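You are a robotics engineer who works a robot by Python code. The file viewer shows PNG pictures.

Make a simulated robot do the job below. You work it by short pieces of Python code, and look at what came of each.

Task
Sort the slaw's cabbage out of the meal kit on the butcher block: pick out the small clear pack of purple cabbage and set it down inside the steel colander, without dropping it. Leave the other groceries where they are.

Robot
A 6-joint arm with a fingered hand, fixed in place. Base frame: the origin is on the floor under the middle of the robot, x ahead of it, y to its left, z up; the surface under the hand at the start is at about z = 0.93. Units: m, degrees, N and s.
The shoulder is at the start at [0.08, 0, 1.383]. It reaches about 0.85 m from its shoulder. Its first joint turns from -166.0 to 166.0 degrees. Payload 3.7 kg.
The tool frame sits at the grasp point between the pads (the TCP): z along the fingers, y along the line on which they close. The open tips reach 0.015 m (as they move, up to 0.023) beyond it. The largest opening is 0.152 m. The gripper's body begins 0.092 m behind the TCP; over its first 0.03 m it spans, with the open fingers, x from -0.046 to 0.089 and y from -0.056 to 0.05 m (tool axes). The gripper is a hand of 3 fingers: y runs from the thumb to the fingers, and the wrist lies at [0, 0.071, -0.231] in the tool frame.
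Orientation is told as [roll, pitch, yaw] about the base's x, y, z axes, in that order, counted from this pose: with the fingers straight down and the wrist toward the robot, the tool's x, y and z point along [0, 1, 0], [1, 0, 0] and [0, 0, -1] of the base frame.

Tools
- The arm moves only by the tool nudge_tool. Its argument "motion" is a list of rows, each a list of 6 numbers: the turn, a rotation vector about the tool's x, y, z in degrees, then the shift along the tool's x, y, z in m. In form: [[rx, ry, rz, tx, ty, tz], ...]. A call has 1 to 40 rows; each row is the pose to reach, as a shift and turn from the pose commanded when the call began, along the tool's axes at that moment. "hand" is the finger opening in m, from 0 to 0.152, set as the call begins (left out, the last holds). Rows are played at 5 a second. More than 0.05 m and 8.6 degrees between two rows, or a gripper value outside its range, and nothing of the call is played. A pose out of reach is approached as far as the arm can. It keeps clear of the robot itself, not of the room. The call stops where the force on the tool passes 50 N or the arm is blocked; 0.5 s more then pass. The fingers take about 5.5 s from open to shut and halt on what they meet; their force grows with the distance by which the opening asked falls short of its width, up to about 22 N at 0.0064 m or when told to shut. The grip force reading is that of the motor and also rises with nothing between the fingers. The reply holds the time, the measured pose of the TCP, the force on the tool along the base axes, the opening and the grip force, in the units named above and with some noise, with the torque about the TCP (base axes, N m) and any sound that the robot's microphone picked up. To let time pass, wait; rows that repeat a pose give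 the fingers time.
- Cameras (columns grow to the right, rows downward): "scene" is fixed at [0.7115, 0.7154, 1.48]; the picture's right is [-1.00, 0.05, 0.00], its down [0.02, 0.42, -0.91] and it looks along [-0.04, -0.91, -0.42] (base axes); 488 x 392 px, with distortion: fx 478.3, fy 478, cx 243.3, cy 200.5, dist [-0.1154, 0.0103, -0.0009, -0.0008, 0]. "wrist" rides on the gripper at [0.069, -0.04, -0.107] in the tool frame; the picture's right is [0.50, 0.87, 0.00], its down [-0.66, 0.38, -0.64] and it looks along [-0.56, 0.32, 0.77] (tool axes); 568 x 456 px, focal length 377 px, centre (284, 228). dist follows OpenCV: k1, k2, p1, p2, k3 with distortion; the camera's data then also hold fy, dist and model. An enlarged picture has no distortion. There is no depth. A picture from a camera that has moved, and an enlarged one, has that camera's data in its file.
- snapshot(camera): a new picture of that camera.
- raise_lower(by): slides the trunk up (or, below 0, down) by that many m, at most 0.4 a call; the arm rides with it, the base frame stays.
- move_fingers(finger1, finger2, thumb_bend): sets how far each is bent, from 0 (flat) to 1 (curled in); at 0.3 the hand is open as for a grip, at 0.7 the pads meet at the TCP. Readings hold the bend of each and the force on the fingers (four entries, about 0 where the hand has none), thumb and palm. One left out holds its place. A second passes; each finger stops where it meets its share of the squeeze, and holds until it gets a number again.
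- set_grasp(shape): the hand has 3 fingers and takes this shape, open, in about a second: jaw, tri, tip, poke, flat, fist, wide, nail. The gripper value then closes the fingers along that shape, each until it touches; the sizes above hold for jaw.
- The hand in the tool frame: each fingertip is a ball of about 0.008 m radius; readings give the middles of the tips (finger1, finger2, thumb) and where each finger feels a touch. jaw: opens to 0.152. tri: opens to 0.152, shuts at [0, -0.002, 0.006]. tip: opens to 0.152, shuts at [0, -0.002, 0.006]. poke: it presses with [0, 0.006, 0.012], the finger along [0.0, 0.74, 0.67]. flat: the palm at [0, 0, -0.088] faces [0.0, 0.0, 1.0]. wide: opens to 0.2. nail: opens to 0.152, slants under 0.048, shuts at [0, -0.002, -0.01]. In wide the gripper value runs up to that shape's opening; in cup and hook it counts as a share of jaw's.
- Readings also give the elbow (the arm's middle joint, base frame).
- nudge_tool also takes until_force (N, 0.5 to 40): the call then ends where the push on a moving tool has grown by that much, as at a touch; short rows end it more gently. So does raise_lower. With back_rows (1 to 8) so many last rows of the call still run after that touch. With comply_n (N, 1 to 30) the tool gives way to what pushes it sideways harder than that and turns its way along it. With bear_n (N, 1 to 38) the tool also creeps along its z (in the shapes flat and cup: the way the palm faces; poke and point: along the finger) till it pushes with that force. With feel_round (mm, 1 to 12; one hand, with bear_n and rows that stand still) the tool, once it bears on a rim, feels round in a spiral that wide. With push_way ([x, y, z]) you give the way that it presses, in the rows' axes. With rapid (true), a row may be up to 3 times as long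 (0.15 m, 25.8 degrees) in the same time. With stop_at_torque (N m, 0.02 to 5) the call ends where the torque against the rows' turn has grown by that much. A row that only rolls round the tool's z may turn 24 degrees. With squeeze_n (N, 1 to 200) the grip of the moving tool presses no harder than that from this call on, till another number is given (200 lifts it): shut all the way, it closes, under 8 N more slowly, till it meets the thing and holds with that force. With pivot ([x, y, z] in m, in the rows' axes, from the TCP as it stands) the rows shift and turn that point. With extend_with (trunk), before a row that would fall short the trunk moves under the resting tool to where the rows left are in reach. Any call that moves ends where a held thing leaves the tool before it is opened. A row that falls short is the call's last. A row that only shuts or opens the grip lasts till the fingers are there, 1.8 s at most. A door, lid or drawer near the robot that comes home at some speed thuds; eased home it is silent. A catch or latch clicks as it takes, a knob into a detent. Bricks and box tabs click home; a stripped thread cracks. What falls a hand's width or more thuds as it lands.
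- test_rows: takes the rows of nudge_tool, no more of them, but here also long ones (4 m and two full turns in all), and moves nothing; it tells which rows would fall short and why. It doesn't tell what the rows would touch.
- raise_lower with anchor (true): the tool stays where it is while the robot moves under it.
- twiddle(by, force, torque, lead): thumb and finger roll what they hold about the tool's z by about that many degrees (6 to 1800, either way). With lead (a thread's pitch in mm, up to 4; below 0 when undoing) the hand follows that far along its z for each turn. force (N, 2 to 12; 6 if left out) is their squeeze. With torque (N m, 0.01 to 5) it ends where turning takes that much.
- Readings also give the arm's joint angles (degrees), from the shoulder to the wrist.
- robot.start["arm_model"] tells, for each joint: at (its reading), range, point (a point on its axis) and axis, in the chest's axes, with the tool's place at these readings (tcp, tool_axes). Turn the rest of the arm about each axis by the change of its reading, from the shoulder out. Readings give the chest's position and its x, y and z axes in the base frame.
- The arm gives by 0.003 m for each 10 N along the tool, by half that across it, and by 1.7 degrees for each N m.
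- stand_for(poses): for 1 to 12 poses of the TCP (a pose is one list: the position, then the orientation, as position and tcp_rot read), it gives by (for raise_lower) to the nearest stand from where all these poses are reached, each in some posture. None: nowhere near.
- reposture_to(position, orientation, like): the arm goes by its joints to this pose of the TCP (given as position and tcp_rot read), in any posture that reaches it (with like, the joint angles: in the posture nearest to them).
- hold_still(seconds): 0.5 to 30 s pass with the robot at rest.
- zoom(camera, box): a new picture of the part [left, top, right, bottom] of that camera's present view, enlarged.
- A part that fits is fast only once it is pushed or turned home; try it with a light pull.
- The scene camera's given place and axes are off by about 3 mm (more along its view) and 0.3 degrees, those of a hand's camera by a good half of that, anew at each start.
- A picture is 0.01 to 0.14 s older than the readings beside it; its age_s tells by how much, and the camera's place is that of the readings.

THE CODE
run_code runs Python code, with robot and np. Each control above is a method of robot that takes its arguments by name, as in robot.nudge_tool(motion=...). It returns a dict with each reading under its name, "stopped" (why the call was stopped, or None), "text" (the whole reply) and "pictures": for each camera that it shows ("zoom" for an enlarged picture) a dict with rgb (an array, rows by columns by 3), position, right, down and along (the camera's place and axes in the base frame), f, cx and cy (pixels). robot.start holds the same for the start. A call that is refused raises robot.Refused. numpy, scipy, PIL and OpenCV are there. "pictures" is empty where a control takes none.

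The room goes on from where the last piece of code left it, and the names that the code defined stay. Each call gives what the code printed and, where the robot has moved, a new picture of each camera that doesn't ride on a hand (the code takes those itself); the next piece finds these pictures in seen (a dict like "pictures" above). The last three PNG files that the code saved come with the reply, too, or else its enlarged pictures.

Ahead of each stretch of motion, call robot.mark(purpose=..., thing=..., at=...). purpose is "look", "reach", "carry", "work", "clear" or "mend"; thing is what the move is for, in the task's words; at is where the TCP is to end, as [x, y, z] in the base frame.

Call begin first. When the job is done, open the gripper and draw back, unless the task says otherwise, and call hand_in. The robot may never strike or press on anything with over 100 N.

Request:
begin()

```text
The code runs in /workdir/runs/start0.
clock: 0.0
position: [0.3634, -0.4897, 1.1724]
tcp_rot: [0.0, -0.1, 0.0]
force: [0.4, 1.3, 0.0]
ft_torque: [0.02, 0.02, 0.01]
opening: 0.1523
finger_force: 0.0
shape: jaw
bend: [0.3, 0.3, 0.3]
finger forces: [0.1, 0.1, 0.0, 0.1, 0.0, 0.0]
fingertips: [[0.0728, 0.0423, 0.0062], [-0.0733, 0.0421, 0.0064], [0.0011, -0.0838, 0.006]]
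joint angles: [54.1, 90.6, 0.0, 3.2, -35.1, -115.2, -63.3]
elbow: [0.28, -0.2764, 1.4189]
trunk travel left (down, up): [-0.743, 0.097]
chest position: [0.0011, -0.0, 1.3829]
chest axes: [[1.0, 0.0, 0.0], [0.0, 1.0, 0.0002], [0.0, -0.0002, 1.0]]
at 0 s; pictures: scene
```

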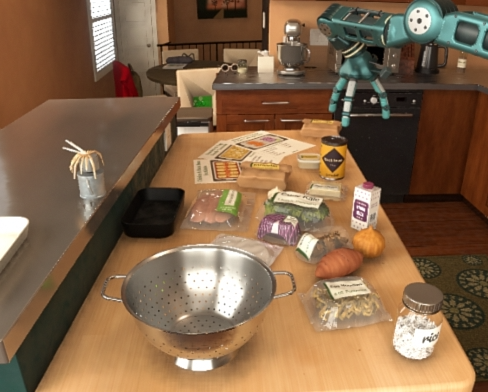

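```python
from PIL import Image
print(robot.start.keys())
print(robot.start['arm_model'])
for k,v in robot.start['pictures'].items():
    print(k,{a:b for a,b in v.items() if a!='rgb'})
z=robot.zoom(camera='scene',box=[230,180,350,276])
z1=z['pictures']['zoom']
print({a:b for a,b in z1.items() if a!='rgb'}, z1['rgb'].shape)
Image.fromarray(z1['rgb']).save('a.png')
z=robot.zoom(camera='scene',box=[90,130,420,392])
z2=z['pictures']['zoom']
Image.fromarray(z2['rgb']).save('b.png')
w=robot.snapshot(camera='wrist')['pictures']['wrist']
print({a:b for a,b in w.items() if a!='rgb'})
Image.fromarray(w['rgb']).save('c.png')
```

```text
dict_keys(['stopped', 'text', 'clock', 'position', 'tcp_rot', 'force', 'ft_torque', 'opening', 'finger_force', 'shape', 'bend', 'finger forces', 'fingertips', 'joint angles', 'elbow', 'trunk travel left (down, up)', 'chest position', 'chest axes', 'pictures', 'arm_model'])
{'at': [54.12, 90.55, 0.0, 3.18, -35.13, -115.17, -63.32], 'range': [[-164.0, 164.0], [-66.0, 124.0], [0.0, 0.0], [2.0, 147.0], [-164.0, 164.0], [-115.0, 55.0], [-172.0, 172.0]], 'point': [[0.08, 0.0003, 0.0983], [0.08, 0.0003, 0.0001], [0.14, -0.0827, 0.0011], [0.2798, -0.276, 0.0385], [0.3301, -0.3456, 0.0089], [0.4341, -0.4895, 0.0206], [0.3892, -0.4895, -0.0331]], 'axis': [[0.0, -0.0002, -1.0], [-0.8103, -0.586, 0.0001], [0.0, 0.0, 0.0], [-0.8103, -0.586, 0.0001], [0.5848, -0.8086, 0.0653], [-0.6847, -0.4488, 0.5743], [-0.6424, -0.0006, -0.7663]], 'slides': [False, False, False, False, False, False, False], 'tcp': [0.3635, -0.4896, -0.21], 'tool_axes': [[-0.0002, 1.0, -0.0007], [1.0, 0.0002, 0.0005], [0.0005, -0.0007, -1.0]]}
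scene {'position': array([0.7115, 0.7154, 1.48  ]), 'right': array([-0.9989,  0.0459,  0.    ]), 'down': array([ 0.0191,  0.4152, -0.9095]), 'along': array([-0.0418, -0.9086, -0.4157]), 'f': 478.3, 'cx': 243.3, 'cy': 200.5, 'fy': 478.0, 'dist': array([-0.1154,  0.0103, -0.0009, -0.0008,  0.    ]), 'model': 'radial', 'age_s': 0.086}
wrist {'position': array([ 0.3228, -0.4209,  1.2797]), 'right': array([0.8659, 0.5001, 0.001 ]), 'down': array([ 0.3818, -0.6623,  0.6447]), 'along': array([ 0.3231, -0.5578, -0.7645]), 'f': 377.1, 'cx': 284.0, 'cy': 228.0, 'age_s': 0.032}
{'position': array([0.7115, 0.7154, 1.48  ]), 'right': array([-0.9989,  0.0459,  0.    ]), 'down': array([ 0.0191,  0.4152, -0.9095]), 'along': array([-0.0418, -0.9086, -0.4157]), 'f': 1927.8, 'cx': 53.6, 'cy': 83.5, 'age_s': 0.086} (392, 488, 3)
{'position': array([ 0.3228, -0.4209,  1.2797]), 'right': array([0.8659, 0.5001, 0.001 ]), 'down': array([ 0.3818, -0.6623,  0.6447]), 'along': array([ 0.3231, -0.5578, -0.7645]), 'f': 377.1, 'cx': 284.0, 'cy': 228.0, 'age_s': 0.032}
at 0 s; pictures: a.png, b.png, c.png
```

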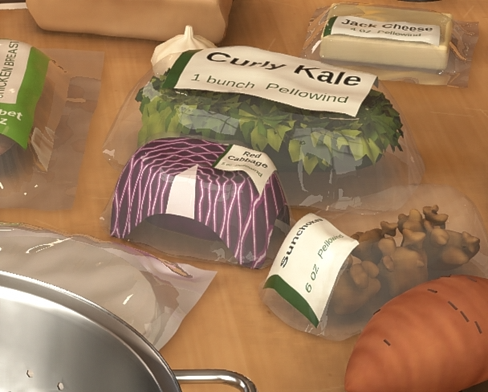

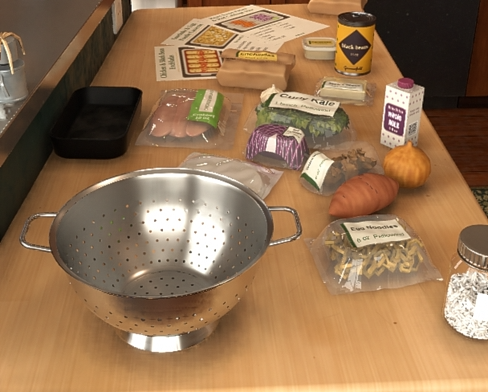

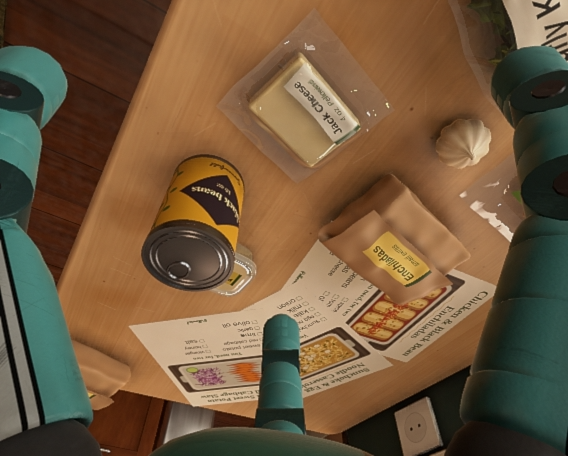

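```python
import cv2
from scipy.spatial.transform import Rotation as Rot
def ray(p,u,v):
    if 'dist' in p:
        K=np.array([[p['f'],0,p['cx']],[0,p['fy'],p['cy']],[0,0,1]])
        x,y=cv2.undistortPoints(np.array([[[u,v]]],float),K,np.array(p['dist']))[0,0]
    else:
        x=(u-p['cx'])/p['f'];y=(v-p['cy'])/p['f']
    d=p['right']*x+p['down']*y+p['along']
    return np.array(p['position']),d/np.linalg.norm(d)
def onz(p,u,v,z):
    o,d=ray(p,u,v);return o+d*(z-o[2])/d[2]
def tri(*obs):
    A=np.zeros((3,3));b=np.zeros(3);rs=[]
    for p,u,v in obs:
        o,d=ray(p,u,v);M=np.eye(3)-np.outer(d,d);A+=M;b+=M@o;rs.append((o,M))
    X=np.linalg.solve(A,b)
    return X,[round(float(np.linalg.norm(M@(X-o))),4) for o,M in rs]
def proj(p,X):
    d=np.array(X)-p['position'];x=d@p['right']/(d@p['along']);y=d@p['down']/(d@p['along'])
    if 'dist' in p:
        k1,k2,p1,p2,k3=p['dist'];r=x*x+y*y;s=1+k1*r+k2*r*r
        x,y=x*s+2*p1*x*y+p2*(r+2*x*x),y*s+p1*(r+2*y*y)+2*p2*x*y
    return np.array([p['cx']+p['f']*x,p['cy']+p.get('fy',p['f'])*y])
np.set_printoptions(precision=4,suppress=True)
S=robot.start['pictures']['scene']
w0=w
print('garlic tip',tri((z1,188,27),(w0,470,150)))
print('cheese corner', tri((z1,472,86),(w0,317,8)))
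print('cheese corner', tri((z1,302,60),(w0,392,109)))
for n,(u,v) in dict(cabL=(110,236),cabR=(262,270),cabRB=(290,230),sunL=(265,310),flat=(217,272),kaleFL=(100,160),kaleFR=(415,205)).items():
    print(n,onz(z1,u,v,0.93))
for n,(u,v) in dict(base_front=(168,352),baseL=(118,333),baseR=(217,330)).items():
    print(n,onz(z2,u,v,0.93))
for zz in (1.03,1.05,1.07,1.09):
    print(zz,[onz(z2,u,v,zz) for u,v in [(50,238),(273,222),(165,168),(155,299)]])
z3=robot.zoom(camera='scene',box=[245,200,320,260])['pictures']['zoom']
z4=robot.zoom(camera='scene',box=[95,220,305,389])['pictures']['zoom']
Image.fromarray(z3['rgb']).resize((976,784),Image.LANCZOS).save('a.png')
Image.fromarray(z4['rgb']).resize((976,784),Image.LANCZOS).save('b.png')
```

```text
garlic tip (array([ 0.5615, -0.4836,  0.968 ]), [0.0048, 0.0048])
cheese corner (array([ 0.3747, -0.459 ,  0.9353]), [0.0013, 0.0013])
cheese corner (array([ 0.4826, -0.4938,  0.94  ]), [0.0016, 0.0016])
cabL [ 0.6331 -0.2708  0.93  ]
cabR [ 0.55   -0.2275  0.93  ]
cabRB [ 0.5268 -0.2732  0.93  ]
sunL [ 0.5546 -0.1843  0.93  ]
flat [ 0.5757 -0.2264  0.93  ]
kaleFL [ 0.6323 -0.3693  0.93  ]
kaleFR [ 0.4466 -0.3006  0.93  ]
base_front [0.7482 0.1527 0.93  ]
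baseL [0.805  0.1215 0.93  ]
baseR [0.6941 0.1219 0.93  ]
1.03 [array([0.8778, 0.0784, 1.03  ]), array([0.6268, 0.0588, 1.03  ]), array([ 0.7556, -0.0718,  1.03  ]), array([0.7564, 0.1847, 1.03  ])]
1.05 [array([0.8704, 0.1067, 1.05  ]), array([0.6306, 0.088 , 1.05  ]), array([ 0.7536, -0.0368,  1.05  ]), array([0.7544, 0.2083, 1.05  ])]
1.07 [array([0.863, 0.135, 1.07 ]), array([0.6343, 0.1172, 1.07  ]), array([ 0.7516, -0.0019,  1.07  ]), array([0.7524, 0.2318, 1.07  ])]
1.09 [array([0.8556, 0.1633, 1.09  ]), array([0.6381, 0.1464, 1.09  ]), array([0.7497, 0.0331, 1.09  ]), array([0.7504, 0.2554, 1.09  ])]
at 0 s; pictures: a.png, b.png
```

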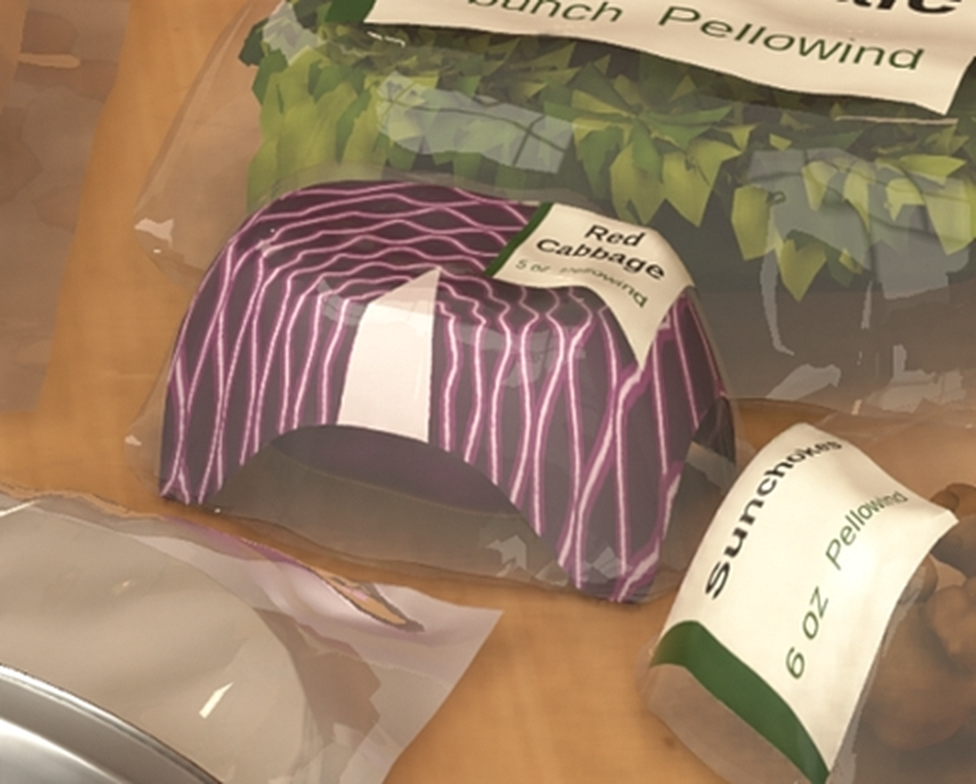

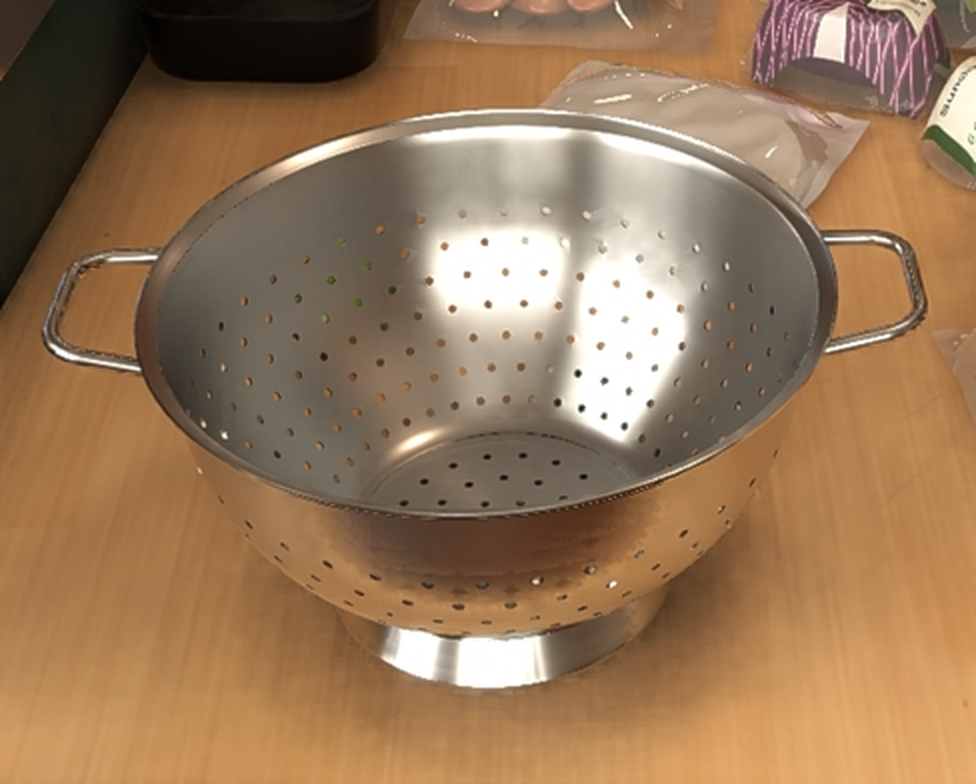

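```python
R0=np.array([[0,1,0],[1,0,0],[0,0,-1.]]).T
def Rof(rpy): return Rot.from_euler('xyz',rpy,degrees=True).as_matrix()@R0
am=robot.start['arm_model']
def fk(q,chestz=1.3829):
    T=np.eye(4);pts=[]
    for i in range(7):
        ax=np.array(am['axis'][i]);pt=np.array(am['point'][i])
        pts.append(T[:3,:3]@pt+T[:3,3])
        if np.linalg.norm(ax)<.5: continue
        R=Rot.from_rotvec(ax/np.linalg.norm(ax)*np.radians(q[i]-am['at'][i])).as_matrix()
        M=np.eye(4);M[:3,:3]=R;M[:3,3]=pt-R@pt;T=T@M
    c=np.array([0.0011,0,chestz])
    return T[:3,:3]@np.array(am['tcp'])+T[:3,3]+c, T[:3,:3]@np.array(am['tool_axes']).T, np.array(pts)+c
for yaw in (-150,-117,-90,-60,-27,0,30,62,90,120,152,180):
    out=[]
    for ps in ([[0.58,-0.274,0.95,0,0,yaw]],[[0.58,-0.274,0.95,0,0,yaw],[0.58,-0.274,1.13,0,0,yaw]],[[0.749,0.096,0.975,0,0,yaw],[0.749,0.096,1.13,0,0,yaw]]):
        try:
            r=robot.stand_for(poses=ps);out.append(r['text'].replace('\n',' ')[:140])
        except Exception as e: out.append(str(e))
    print(yaw,out)
```

```text
-150 ['by: -0.2', 'by: -0.1', 'by: None']
-117 ['by: None', 'by: None', 'by: None']
-90 ['by: None', 'by: None', 'by: None']
-60 ['by: None', 'by: None', 'by: None']
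-27 ['by: None', 'by: None', 'by: None']
0 ['by: None', 'by: None', 'by: None']
30 ['by: None', 'by: None', 'by: None']
62 ['by: None', 'by: None', 'by: None']
90 ['by: -0.2', 'by: -0.1', 'by: None']
120 ['by: -0.2', 'by: -0.1', 'by: None']
152 ['by: None', 'by: None', 'by: None']
180 ['by: -0.2', 'by: -0.1', 'by: None']
at 0 s; pictures: scene
```

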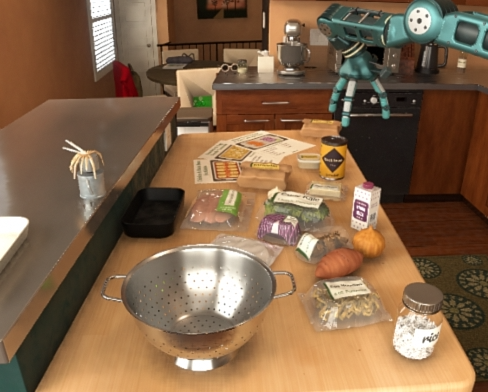

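```python
from scipy.optimize import least_squares
idx=[0,1,3,4,5,6]
lo=np.array(am['range'])[idx,0];hi=np.array(am['range'])[idx,1]
def full(x):
    q=np.zeros(7);q[idx]=x;return q
def ik(p,R,cz,q0):
    def f(x):
        P,RR,_=fk(full(x),cz)
        return np.r_[(P-p),0.2*Rot.from_matrix(RR@R.T).as_rotvec()]
    s=least_squares(f,np.clip(np.array(q0)[idx],lo+.01,hi-.01),bounds=(lo,hi),x_scale=50,max_nfev=60)
    return full(s.x),np.linalg.norm(s.fun)
rng=np.random.default_rng(0)
def allik(p,R,cz,n=10):
    sols=[]
    for i in range(n):
        q0=full(rng.uniform(lo,hi));q0[0]=-np.degrees(np.arctan2(p[1],p[0]-.08));q0[1]=rng.uniform(60,110);q0[3]=rng.uniform(10,90)
        q,e=ik(np.array(p),R,cz,q0)
        if e<1e-3 and not any(np.abs(q-s).max()<3 for s in sols): sols.append(q)
    return sols
print(fk(am['at'])[2])
np.set_printoptions(precision=3,suppress=True,linewidth=160)
for cz in (1.28,1.18):
  for yaw in (-150,-117,-90,-27,30,62,90,120,152,180):
    print(cz,yaw,[s.round(0) for s in allik([0.58,-0.274,0.95],Rof([0,0,yaw]),cz,5)])
```

```text
[[ 0.0811  0.0003  1.4812]
 [ 0.0811  0.0003  1.383 ]
 [ 0.1411 -0.0827  1.384 ]
 [ 0.2809 -0.276   1.4214]
 [ 0.3312 -0.3456  1.3918]
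 [ 0.4352 -0.4895  1.4035]
 [ 0.3903 -0.4895  1.3498]]
1.28 -150 [array([ 35.,  51.,   0.,  66.,  36., -96., 126.])]
1.28 -117 [array([  36.,   61.,    0.,   45.,   42., -108.,   94.])]
1.28 -90 []
1.28 -27 []
1.28 30 []
1.28 62 [array([  22.,   60.,    0.,   47.,  -42., -107.,  -96.])]
1.28 90 [array([  22.,   52.,    0.,   65.,  -37.,  -97., -123.])]
1.28 120 [array([  25.,   46.,    0.,   76.,  -22.,  -88., -151.])]
1.28 152 []
1.28 180 [array([ 33.,  46.,   0.,  77.,  20., -88., 153.])]
1.18 -150 [array([  35.,   60.,    0.,   70.,   38., -107.,  133.])]
1.18 -117 []
1.18 -90 [array([  35.,   87.,    0.,    8.,   36., -115.,   65.])]
1.18 -27 []
1.18 30 []
1.18 62 []
1.18 90 [array([  22.,   60.,    0.,   69.,  -39., -107., -131.])]
1.18 120 [array([  25.,   56.,    0.,   80.,  -22., -101., -156.])]
1.18 152 []
1.18 180 [array([  33.,   56.,    0.,   80.,   21., -100.,  158.])]
at 0 s; pictures: none, as the robot has not moved
```

```python
def minlean(p,yaw,cz,q0,margin=4):
    R=Rof([0,0,yaw]);p=np.array(p)
    def f(x):
        P,RR,_=fk(full(x),cz);rv=Rot.from_matrix(RR@R.T).as_rotvec()
        return np.r_[30*(P-p),0.2*rv[:2],3*rv[2]]
    l=lo+margin;l[2]=15;h=hi-margin
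    s=least_squares(f,np.clip(np.array(q0)[idx],l+.01,h-.01),bounds=(l,h),x_scale=50,max_nfev=200)
    P,RR,pts=fk(full(s.x),cz)
    return full(s.x).round(0),np.degrees(Rot.from_matrix(RR@R.T).as_rotvec()).round(1),round(np.linalg.norm(P-p),4)
for cz in (1.383,1.33,1.28,1.23):
    print('cz',cz)
    for z in (0.95,1.03,1.11):
        print('  cab',z,minlean([0.58,-0.274,z],62,cz,[22,60,0,47,-42,-107,-96]))
    for yaw in (100,130,150):
        for z in (0.98,1.11):
            print('  col',yaw,z,minlean([0.749,0.096,z],yaw,cz,[-12,60,0,30,-30,-90,-120]))
z5=robot.zoom(camera='scene',box=[320,165,420,245])['pictures']['zoom']
b=onz(S,364,231,0.93);print('milk',b)
o,d=ray(S,367,181);print(o+d*(b[1]-0.03-o[1])/d[1])
```

```text
cz 1.383
  cab 0.95 (array([ 22.,  64.,   0.,  15., -40., -86., -78.]), array([-0. , -0.1,  0. ]), np.float64(0.0))
  cab 1.03 (array([  22.,   59.,    0.,   44.,  -41., -104.,  -94.]), array([-0., -0.,  0.]), np.float64(0.0))
  cab 1.11 (array([  21.,   68.,    0.,   40.,  -44., -111., -100.]), array([1. , 4.2, 0. ]), np.float64(0.0))
  col 100 0.98 (array([-13.,  65.,   0.,  15., -40., -65., -66.]), array([  9.5, -23.5,   0. ]), np.float64(0.0001))
  col 100 1.11 (array([-14.,  79.,   0.,  15., -39., -81., -78.]), array([  5.5, -17. ,   0. ]), np.float64(0.0001))
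  col 130 0.98 (array([-13.,  65.,   0.,  15., -43., -53., -93.]), array([  5.7, -15.2,   0. ]), np.float64(0.0001))
  col 130 1.11 (array([ -13.,   79.,    0.,   15.,  -38.,  -69., -108.]), array([ 2.4, -8.5,  0. ]), np.float64(0.0))
  col 150 0.98 (array([ -12.,   66.,    0.,   15.,  -37.,  -44., -117.]), array([  3.3, -10.4,   0. ]), np.float64(0.0))
  col 150 1.11 (array([ -12.,   79.,    0.,   15.,  -29.,  -62., -130.]), array([ 0.9, -3.7,  0. ]), np.float64(0.0))
cz 1.33
  cab 0.95 (array([  22.,   58.,    0.,   39.,  -40., -100.,  -90.]), array([-0., -0.,  0.]), np.float64(0.0))
  cab 1.03 (array([  22.,   61.,    0.,   50.,  -43., -110., -100.]), array([ 0.,  0., -0.]), np.float64(0.0))
  cab 1.11 (array([  15.,   56.,    0.,   72.,  -65., -111., -106.]), array([-20.9,  -5. ,   0.1]), np.float64(0.0001))
  col 100 0.98 (array([-13.,  71.,   0.,  15., -39., -73., -72.]), array([  7.3, -19.8,   0. ]), np.float64(0.0001))
  col 100 1.11 (array([-14.,  84.,   0.,  15., -39., -86., -81.]), array([  4.9, -16.6,   0. ]), np.float64(0.0001))
  col 130 0.98 (array([ -13.,   71.,    0.,   15.,  -40.,  -61., -101.]), array([  3.8, -11.4,   0. ]), np.float64(0.0))
  col 130 1.11 (array([ -13.,   84.,    0.,   15.,  -37.,  -74., -111.]), array([ 2.1, -8.1,  0. ]), np.float64(0.0))
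  col 150 0.98 (array([ -12.,   71.,    0.,   15.,  -32.,  -53., -124.]), array([ 1.8, -6.6,  0. ]), np.float64(0.0))
  col 150 1.11 (array([ -12.,   84.,    0.,   15.,  -28.,  -67., -133.]), array([ 0.7, -3.3,  0. ]), np.float64(0.0))
cz 1.28
  cab 0.95 (array([  22.,   60.,    0.,   47.,  -42., -107.,  -96.]), array([ 0.,  0., -0.]), np.float64(0.0))
  cab 1.03 (array([  16.,   56.,    0.,   68.,  -60., -111., -104.]), array([-16.9,  -3.3,   0.1]), np.float64(0.0001))
  cab 1.11 (array([  13.,   60.,    0.,   74.,  -71., -111., -111.]), array([-25.5,  -5.3,   0.1]), np.float64(0.0001))
  col 100 0.98 (array([-14.,  76.,   0.,  15., -39., -79., -76.]), array([  6. , -17.7,   0. ]), np.float64(0.0001))
  col 100 1.11 (array([-14.,  88.,   0.,  15., -39., -89., -84.]), array([  4.7, -17.3,   0. ]), np.float64(0.0001))
  col 130 0.98 (array([ -13.,   76.,    0.,   15.,  -38.,  -67., -106.]), array([ 2.8, -9.2,  0. ]), np.float64(0.0))
  col 130 1.11 (array([ -14.,   88.,    0.,   15.,  -36.,  -77., -114.]), array([ 2.1, -8.7,  0. ]), np.float64(0.0))
  col 150 0.98 (array([ -12.,   76.,    0.,   15.,  -30.,  -59., -128.]), array([ 1.1, -4.4,  0. ]), np.float64(0.0))
  col 150 1.11 (array([ -12.,   89.,    0.,   15.,  -27.,  -70., -135.]), array([ 0.8, -4. ,  0. ]), np.float64(0.0))
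cz 1.23
  cab 0.95 (array([  21.,   66.,    0.,   43.,  -44., -111., -100.]), array([0.6, 3.1, 0. ]), np.float64(0.0))
  cab 1.03 (array([  14.,   57.,    0.,   73.,  -67., -111., -108.]), array([-23. ,  -5.3,   0.1]), np.float64(0.0001))
  cab 1.11 (array([  12.,   65.,    0.,   72.,  -75., -111., -115.]), array([-28.3,  -4.5,   0.1]), np.float64(0.0001))
  col 100 0.98 (array([-14.,  81.,   0.,  15., -39., -84., -80.]), array([  5.2, -16.7,   0. ]), np.float64(0.0001))
  col 100 1.11 (array([-14.,  93.,   0.,  15., -40., -91., -86.]), array([  4.8, -18.9,   0. ]), np.float64(0.0001))
  col 130 0.98 (array([ -13.,   81.,    0.,   15.,  -37.,  -71., -109.]), array([ 2.2, -8.2,  0. ]), np.float64(0.0))
  col 130 1.11 (array([ -14.,   93.,    0.,   15.,  -36.,  -79., -115.]), array([  2.3, -10.3,   0. ]), np.float64(0.0))
  col 150 0.98 (array([ -12.,   81.,    0.,   15.,  -29.,  -64., -132.]), array([ 0.8, -3.4,  0. ]), np.float64(0.0))
  col 150 1.11 (array([ -12.,   93.,    0.,   15.,  -27.,  -73., -137.]), array([ 1.1, -5.6,  0. ]), np.float64(0.0))
milk [ 0.37  -0.294  0.93 ]
[ 0.367 -0.324  1.05 ]
at 0 s; pictures: 044_zoom.png
```

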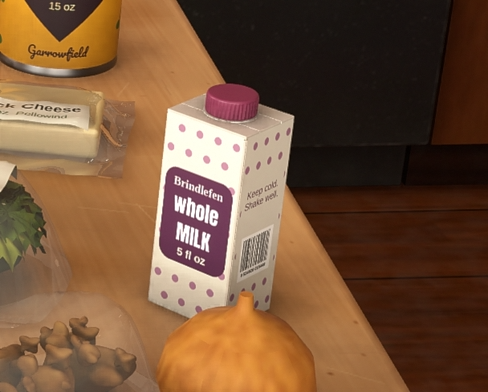

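```python
from scipy.spatial.transform import Slerp
from scipy.interpolate import PchipInterpolator
cmd=[np.array(robot.start['position'],float),Rof(robot.start['tcp_rot'])]
def plan(wps,step=0.03,astep=6.0,start=None,nmin=2):
    p0,Ra=start or cmd
    P=[p0]+[np.array(w[0],float) for w in wps];RV=[np.zeros(3)]+[Rot.from_matrix(Ra.T@w[1]).as_rotvec() for w in wps]
    P=np.array(P);RV=np.array(RV)
    d=np.maximum(np.linalg.norm(np.diff(P,axis=0),axis=1)/step,np.degrees(np.linalg.norm(np.diff(RV,axis=0),axis=1))/astep)+1e-6
    t=np.r_[0,np.cumsum(d)];n=max(nmin,int(np.ceil(t[-1]*1.3)))
    u=np.arange(1,n+1)/n;s=(0.45*u+0.55*(3*u*u-2*u**3))*t[-1]
    f=PchipInterpolator(t,np.c_[P,RV]);X=f(s)
    rows=[list(map(float,np.r_[np.degrees(x[3:]),Ra.T@(x[:3]-p0)])) for x in X]
    poses=[(x[:3],Ra@Rot.from_rotvec(x[3:]).as_matrix()) for x in X]
    return rows,poses
def simq(poses,q,cz):
    for p,R in poses:
        q,e=ik(p,R,cz,q);print(p,q.round(0),round(e,4))
    return q
def lean(rv,yaw): return Rot.from_rotvec(np.radians(rv)).as_matrix()@Rof([0,0,yaw])
rows,poses=plan([([0.48,-0.37,1.135],lean([1,4,0],36)),([0.578,-0.274,1.095],lean([0.5,2,0],62))])
simq(poses,am['at'],1.383)
print(robot.test_rows(motion=rows)['text'])
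rows2,poses2=plan([([0.48,-0.37,1.135],lean([1,4,0],36)),([0.578,-0.274,1.095],lean([0.5,2,0],62)),([0.578,-0.274,0.955],lean([0,0,0],62))])
print(robot.test_rows(motion=rows2)['text'])
```

```text
[ 0.371 -0.482  1.17 ] [  53.   91.    0.    2.  -36. -114.  -64.] 0.0017
[ 0.381 -0.471  1.168] [  51.   90.    0.    2.  -37. -114.  -66.] 0.0038
[ 0.393 -0.458  1.164] [  49.   90.    0.    2.  -37. -113.  -68.] 0.0063
[ 0.408 -0.444  1.16 ] [  47.   89.    0.    2.  -38. -113.  -70.] 0.0087
[ 0.423 -0.427  1.154] [  44.   89.    0.    2.  -39. -112.  -73.] 0.0112
[ 0.44  -0.41   1.149] [  41.   88.    0.    2.  -40. -111.  -75.] 0.0133
[ 0.458 -0.392  1.143] [  39.   88.    0.    2.  -40. -109.  -77.] 0.0152
[ 0.476 -0.374  1.136] [  36.   87.    0.    2.  -41. -108.  -78.] 0.0166
[ 0.495 -0.355  1.13 ] [  33.   86.    0.    2.  -41. -106.  -80.] 0.0175
[ 0.512 -0.338  1.123] [  30.   86.    0.    2.  -41. -104.  -81.] 0.0177
[ 0.529 -0.321  1.116] [  28.   85.    0.    2.  -41. -102.  -82.] 0.0174
[ 0.545 -0.306  1.109] [  26.   85.    0.    2.  -41. -100.  -83.] 0.0167
[ 0.558 -0.293  1.104] [ 24.  84.   0.   2. -40. -98. -84.] 0.0158
[ 0.57  -0.282  1.099] [ 23.  84.   0.   2. -40. -96. -84.] 0.0149
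[ 0.578 -0.274  1.095] [ 22.  83.   0.   2. -40. -95. -85.] 0.0141
would fall short: row 2, 3, 4, 5, 6, 7, 8, 9, 10, 11, 12, 13, 14, 15 (row 2: joint 3, 5 at its end (1 is at the shoulder); short by 0.008 m and 2.0 degrees; another posture of the arm reaches the last pose; with extend_with the robot looks for a place from which the rows are in reach)
fingertips at the last pose, as now bent (base frame): [[0.533, -0.203, 1.091], [0.662, -0.271, 1.086], [0.538, -0.348, 1.09]]
would fall short: row 2, 3, 4, 5, 6, 7, 8, 9, 10, 11, 12, 13, 14, 15, 16, 17, 18, 19, 20, 21 (row 2: joint 3, 5 at its end (1 is at the shoulder); short by 0.008 m and 2.0 degrees; another posture of the arm reaches the last pose; with extend_with the robot looks for a place from which the rows are in reach)
fingertips at the last pose, as now bent (base frame): [[0.533, -0.203, 0.949], [0.662, -0.271, 0.949], [0.538, -0.348, 0.949]]
at 0 s; pictures: scene
```

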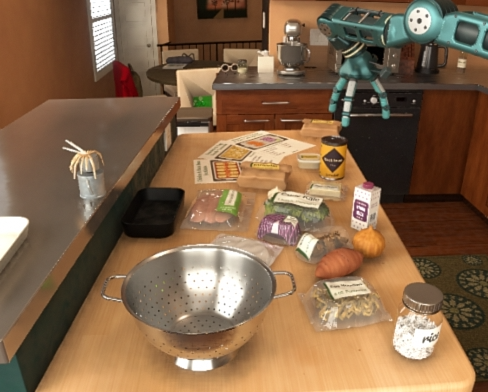

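```python
ph=np.array([0.578,-0.274,1.09]);Rh=lean([0.5,2.5,0],62)
qh,e=ik(ph,Rh,1.383,[22,66,0,42,-43,-110,-99]);print(qh,e)
for s in np.linspace(0,1,9):
    P,R,pts=fk(np.array(am['at'])*(1-s)+qh*s);print(P,Rot.from_matrix(R@R0.T).as_euler('xyz',degrees=True),pts[3])
rpy_h=Rot.from_matrix(Rh@R0.T).as_euler('xyz',degrees=True);print(rpy_h)
print(robot.stand_for(poses=[list(ph)+list(rpy_h)])['text'])
for yaw in (62,66,70,75):
  for z in (0.95,1.0,1.05):
    print(yaw,z,robot.stand_for(poses=[[0.578,-0.274,z,0,0,yaw]])['text'])
```

```text
[  21.586   64.134    0.      45.216  -43.494 -110.504  -99.971] 4.226975997249729e-08
[ 0.365 -0.49   1.173] [-0.04  -0.029  0.011] [ 0.281 -0.276  1.421]
[ 0.402 -0.473  1.162] [ 0.278 -0.504  7.853] [ 0.301 -0.262  1.402]
[ 0.437 -0.453  1.15 ] [ 0.548 -0.814 15.686] [ 0.319 -0.247  1.382]
[ 0.47  -0.429  1.14 ] [ 0.793 -0.957 23.5  ] [ 0.336 -0.229  1.362]
[ 0.499 -0.402  1.129] [ 1.037 -0.932 31.288] [ 0.35  -0.209  1.342]
[ 0.524 -0.372  1.119] [ 1.303 -0.743 39.041] [ 0.362 -0.188  1.323]
[ 0.546 -0.341  1.109] [ 1.612 -0.397 46.752] [ 0.371 -0.165  1.304]
[ 0.564 -0.308  1.099] [ 1.985  0.098 54.412] [ 0.377 -0.142  1.284]
[ 0.578 -0.274  1.09 ] [ 2.442  0.732 62.016] [ 0.381 -0.118  1.266]
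[ 2.442  0.732 62.016]
by: None
62 0.95 by: None
62 1.0 by: -0.1
62 1.05 by: None
66 0.95 by: -0.2
66 1.0 by: -0.1
66 1.05 by: -0.1
70 0.95 by: -0.2
70 1.0 by: -0.1
70 1.05 by: -0.1
75 0.95 by: -0.2
75 1.0 by: -0.1
75 1.05 by: -0.1
at 0 s; pictures: scene
```

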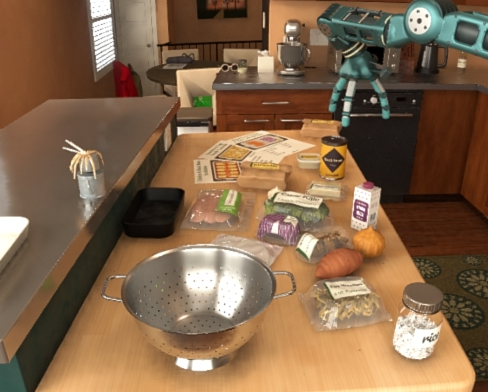

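```python
robot.mark(purpose='reach',thing='small clear pack of purple cabbage',at=[0.578,-0.274,1.09])
try:
    r=robot.reposture_to(position=list(map(float,ph)),orientation=list(map(float,rpy_h)),like=list(map(float,qh)))
    print(r['text'])
    cmd=[ph.copy(),Rh.copy()]
    w1=robot.snapshot(camera='wrist')['pictures']['wrist']
    Image.fromarray(w1['rgb']).resize((1136,912),Image.LANCZOS).save('a.png')
except robot.Refused as e: print('refused',e)
```

```text
clock: 2.6
position: [0.5788, -0.2743, 1.0896]
tcp_rot: [2.3, 0.7, 61.9]
force: [-0.9, 1.0, 0.5]
ft_torque: [-0.01, -0.01, 0.0]
opening: 0.1523
finger_force: 0.1
shape: jaw
bend: [0.3, 0.3, 0.3]
finger forces: [0.0, 0.0, 0.1, 0.0, 0.0, 0.0]
fingertips: [[0.0728, 0.0423, 0.0062], [-0.0733, 0.0421, 0.0064], [0.0011, -0.0838, 0.006]]
joint angles: [21.5, 61.8, 0.0, 34.5, -41.0, -100.8, -90.8]
elbow: [0.3718, -0.1178, 1.3236]
trunk travel left (down, up): [-0.816, 0.024]
chest position: [0.0001, -0.0013, 1.4555]
chest axes: [[1.0, 0.0, 0.0005], [0.0, 1.0, 0.0], [-0.0005, 0.0, 1.0]]
at 3 s; pictures: scene, a.png
```

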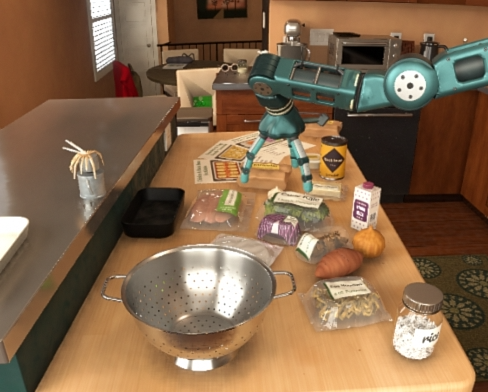

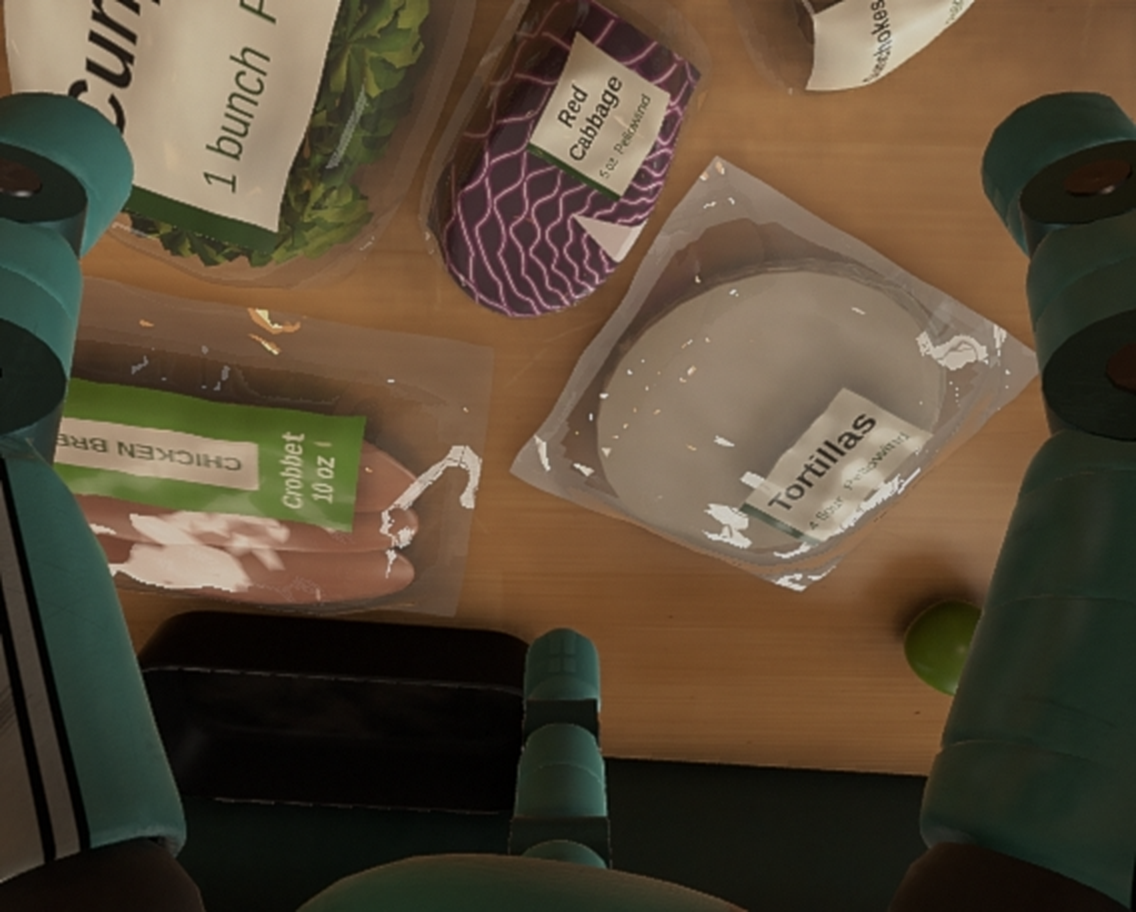

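```python
np.set_printoptions(precision=4,suppress=True,linewidth=160)
def h(p,u,v): return (p,(u+.5)/2-.5,(v+.5)/2-.5)
for n,a,b in [('coretip',(438,268),(573,214)),('lab1',(487,277),(619,202)),('lab2',(543,204),(527,148)),('lab3',(641,368),(670,96)),('lab4',(655,222),(578,31)),('tort',(501,611),(717,156)),('cornerFR',(640,600),(700,70)),('sunlab',(805,423),(808,90))]:
    print(n,tri(h(z3,*a),h(w1,*b)))
def ortho(p,z,c=(0.578,-0.274),half=0.13,N=780,yaw=0):
    g=(np.arange(N)-N/2)/N*2*half
    X,Y=np.meshgrid(c[0]+g,c[1]-g)
    D=np.stack([X,Y,np.full_like(X,z)],-1)-p['position']
    u=p['cx']+p['f']*(D@p['right'])/(D@p['along']);v=p['cy']+p['f']*(D@p['down'])/(D@p['along'])
    im=cv2.remap(p['rgb'],u.astype('f'),v.astype('f'),cv2.INTER_CUBIC)
    im=(255*(im/255.)**0.7).astype('uint8')
    for x in np.arange(0.3,1.0,0.02):
        i=int((x-c[0])/2/half*N+N/2)
        if 0<=i<N: cv2.line(im,(i,0),(i,12),(255,255,0));cv2.putText(im,'%.2f'%x,(i-14,25),0,.4,(255,255,0))
        for y in np.arange(-0.6,0.4,0.02):
            j=int(-(y-c[1])/2/half*N+N/2)
            cv2.circle(im,(i,j),1,(255,255,0),-1)
    for y in np.arange(-0.6,0.4,0.02):
        j=int(-(y-c[1])/2/half*N+N/2)
        if 0<=j<N: cv2.putText(im,'%.2f'%y,(0,j+4),0,.4,(255,255,0))
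    return im
Image.fromarray(ortho(w1,0.935)).save('a.png')
zw=robot.zoom(camera='wrist',box=[170,0,400,185])['pictures']['zoom']
Image.fromarray((255*(zw['rgb']/255.)**0.7).astype('uint8')).resize((1136,912),Image.LANCZOS).save('b.png')
zs=robot.zoom(camera='scene',box=[200,90,400,250])['pictures']['zoom']
Image.fromarray(zs['rgb']).resize((976,784),Image.LANCZOS).save('c.png')
```

```text
coretip (array([ 0.5829, -0.2727,  0.9746]), [0.0004, 0.0004])
lab1 (array([ 0.5765, -0.2593,  0.9797]), [0.0003, 0.0003])
lab2 (array([ 0.5625, -0.2863,  0.9803]), [0.0003, 0.0003])
lab3 (array([ 0.5501, -0.246 ,  0.9678]), [0.0, 0.0])
lab4 (array([ 0.5385, -0.2745,  0.9808]), [0.0056, 0.0056])
tort (array([ 0.5763, -0.2228,  0.9324]), [0.0003, 0.0003])
cornerFR (array([ 0.5504, -0.2318,  0.9288]), [0.0002, 0.0002])
sunlab (array([ 0.5366, -0.2085,  0.9786]), [0.0087, 0.0087])
at 3 s; pictures: a.png, b.png, c.png
```

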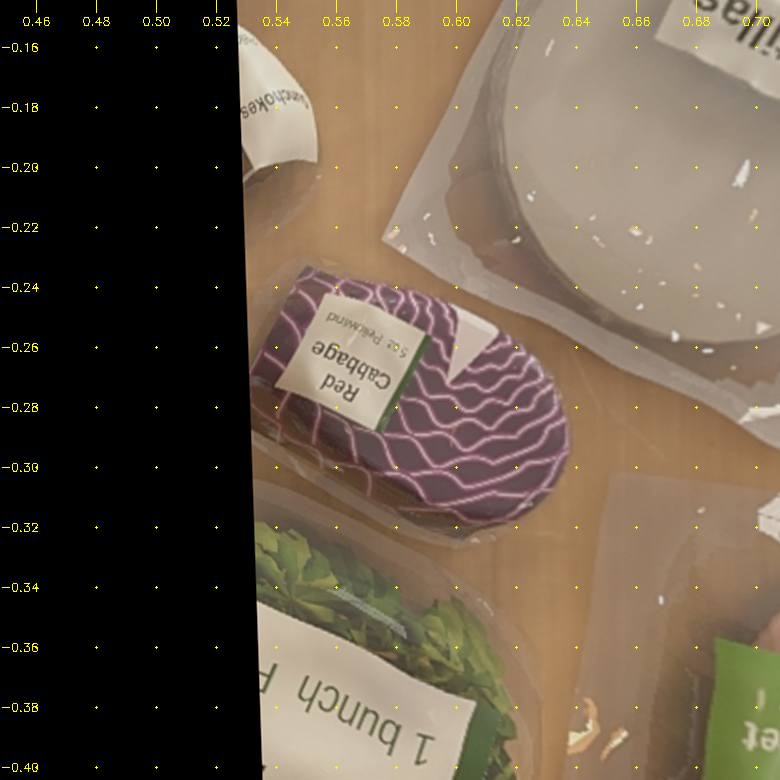

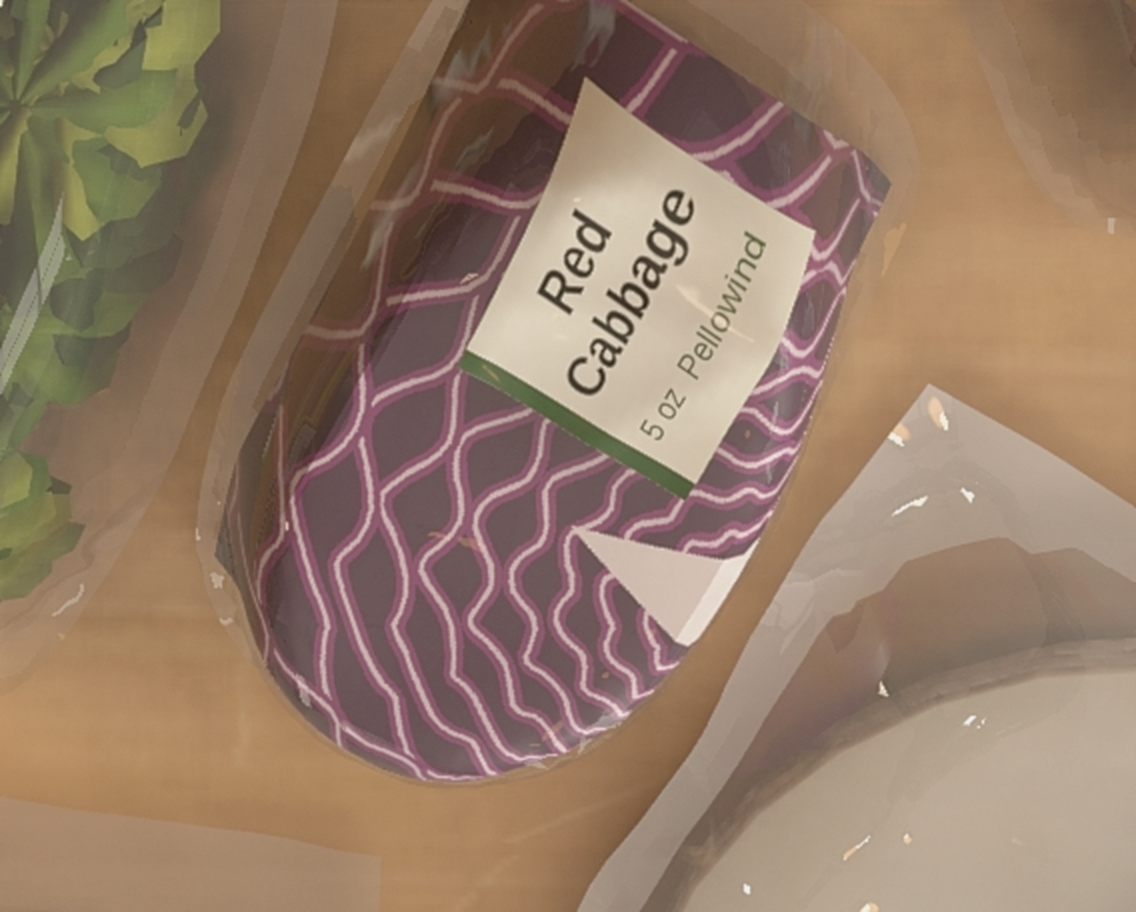

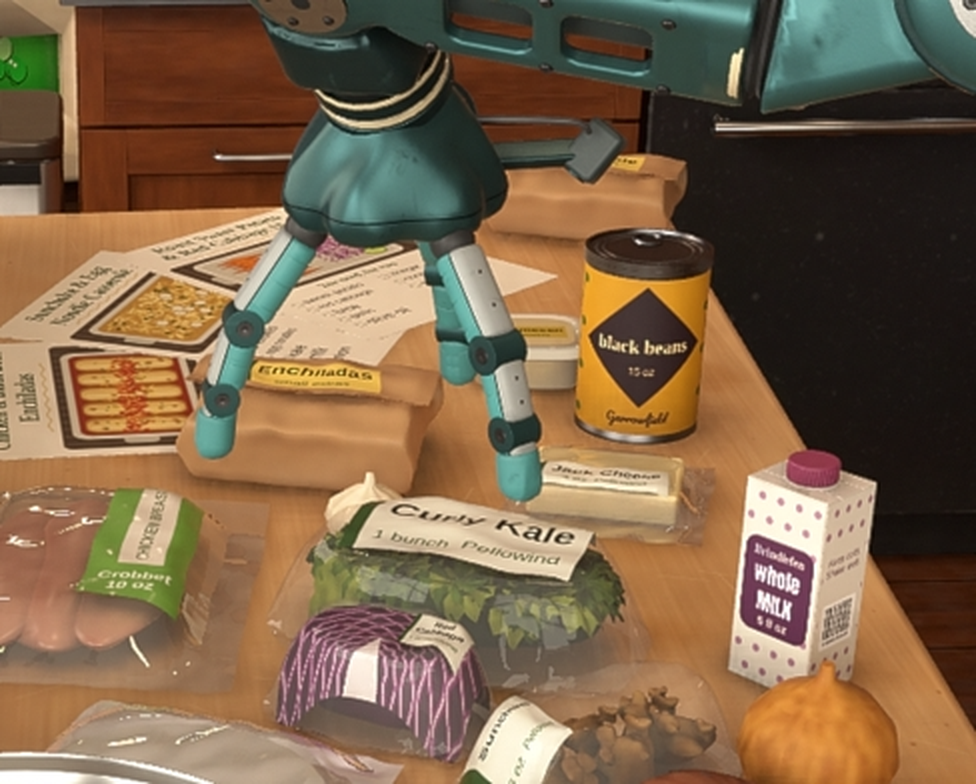

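```python
yawg=62.5;n_=np.array([np.cos(np.radians(yawg)),np.sin(np.radians(yawg)),0]);t_=np.array([n_[1],-n_[0],0])
C=np.array([0.5773,-0.278,0.93])
pg=C+0.020*n_;pg[2]=0.962;Rg=Rof([0,0,yawg])
rows,poses=plan([([pg[0],pg[1],1.088],Rg)],step=0.005)
tr=robot.test_rows(motion=rows)['text'];print(tr)
def tips(r):
    T=np.array(r['position'])+np.array(r['fingertips'])@Rof(r['tcp_rot']).T
    return T
if 'would fall short' not in tr:
    robot.mark(purpose='reach',thing='small clear pack of purple cabbage',at=list(map(float,pg)))
    r=robot.nudge_tool(motion=rows,hand=0.104);cmd=list(poses[-1]);print(r['text'])
    r=robot.move_fingers(finger1=0.51,finger2=0.51);print(r['bend'],r['fingertips'])
    r=robot.raise_lower(by=-0.068);print(r['text'])
    T=tips(r);print(T,(T-C)@t_,(T-C)@n_)
    w2=robot.snapshot(camera='wrist')['pictures']['wrist']
    Image.fromarray((255*(w2['rgb']/255.)**0.75).astype('uint8')).resize((1136,912),Image.LANCZOS).save('a.png')
    Image.fromarray(ortho(w2,0.933)).save('b.png')
    zs=robot.zoom(camera='scene',box=[220,165,340,261])['pictures']['zoom']
    Image.fromarray(zs['rgb']).resize((976,784),Image.LANCZOS).save('c.png')
```

```text
every row is in reach
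fingertips at the last pose, as now bent (base frame): [[0.541, -0.189, 1.082], [0.671, -0.257, 1.082], [0.548, -0.335, 1.082]]
clock: 4.1
position: [0.5868, -0.2612, 1.0875]
tcp_rot: [0.1, 0.1, 62.6]
force: [0.4, -0.6, 0.1]
ft_torque: [0.03, 0.01, 0.01]
opening: 0.1056
finger_force: 0.0
shape: jaw
bend: [0.43, 0.43, 0.42]
finger forces: [0.0, 0.0, 0.1, 0.0, 0.0, 0.1]
fingertips: [[0.0514, 0.0287, 0.0068], [-0.0516, 0.0288, 0.0072], [0.0001, -0.0628, 0.007]]
joint angles: [20.1, 58.9, 0.0, 40.6, -40.9, -102.1, -90.5]
elbow: [0.372, -0.1077, 1.3083]
joints allow a turn about the tool's z of: [10.0, -80.0]
trunk travel left (down, up): [-0.816, 0.024]
chest position: [0.0006, 0.0013, 1.4552]
chest axes: [[1.0, 0.0, -0.0001], [0.0, 1.0, 0.0001], [0.0001, -0.0001, 1.0]]
[0.51, 0.51, 0.43] [[0.0387, 0.0237, 0.0069], [-0.0382, 0.0233, 0.0076], [0.0003, -0.0604, 0.0067]]
clock: 6.4
position: [0.5879, -0.2599, 1.0208]
tcp_rot: [0.1, 0.1, 62.6]
force: [-0.3, 1.1, 0.2]
ft_torque: [-0.03, 0.01, 0.0]
opening: 0.076
finger_force: 0.0
shape: fingers
bend: [0.51, 0.51, 0.43]
finger forces: [0.0, 0.0, 0.0, 0.0, 0.1, 0.0]
fingertips: [[0.0387, 0.0237, 0.0069], [-0.0382, 0.0233, 0.0076], [0.0003, -0.0604, 0.0067]]
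joint angles: [20.0, 58.8, 0.0, 41.1, -40.9, -102.3, -90.7]
elbow: [0.3692, -0.1065, 1.2385]
trunk travel left (down, up): [-0.748, 0.092]
chest position: [0.0005, 0.0001, 1.3876]
chest axes: [[1.0, 0.0, -0.0001], [0.0, 1.0, 0.0001], [0.0001, -0.0001, 1.0]]
[[ 0.5644 -0.2211  1.0139]
 [ 0.6325 -0.2568  1.0131]
 [ 0.5598 -0.3134  1.0142]] [-0.0377  0.0392  0.0008] [ 0.0446  0.0443 -0.0395]
at 6 s; pictures: scene, a.png, b.png, c.png
```

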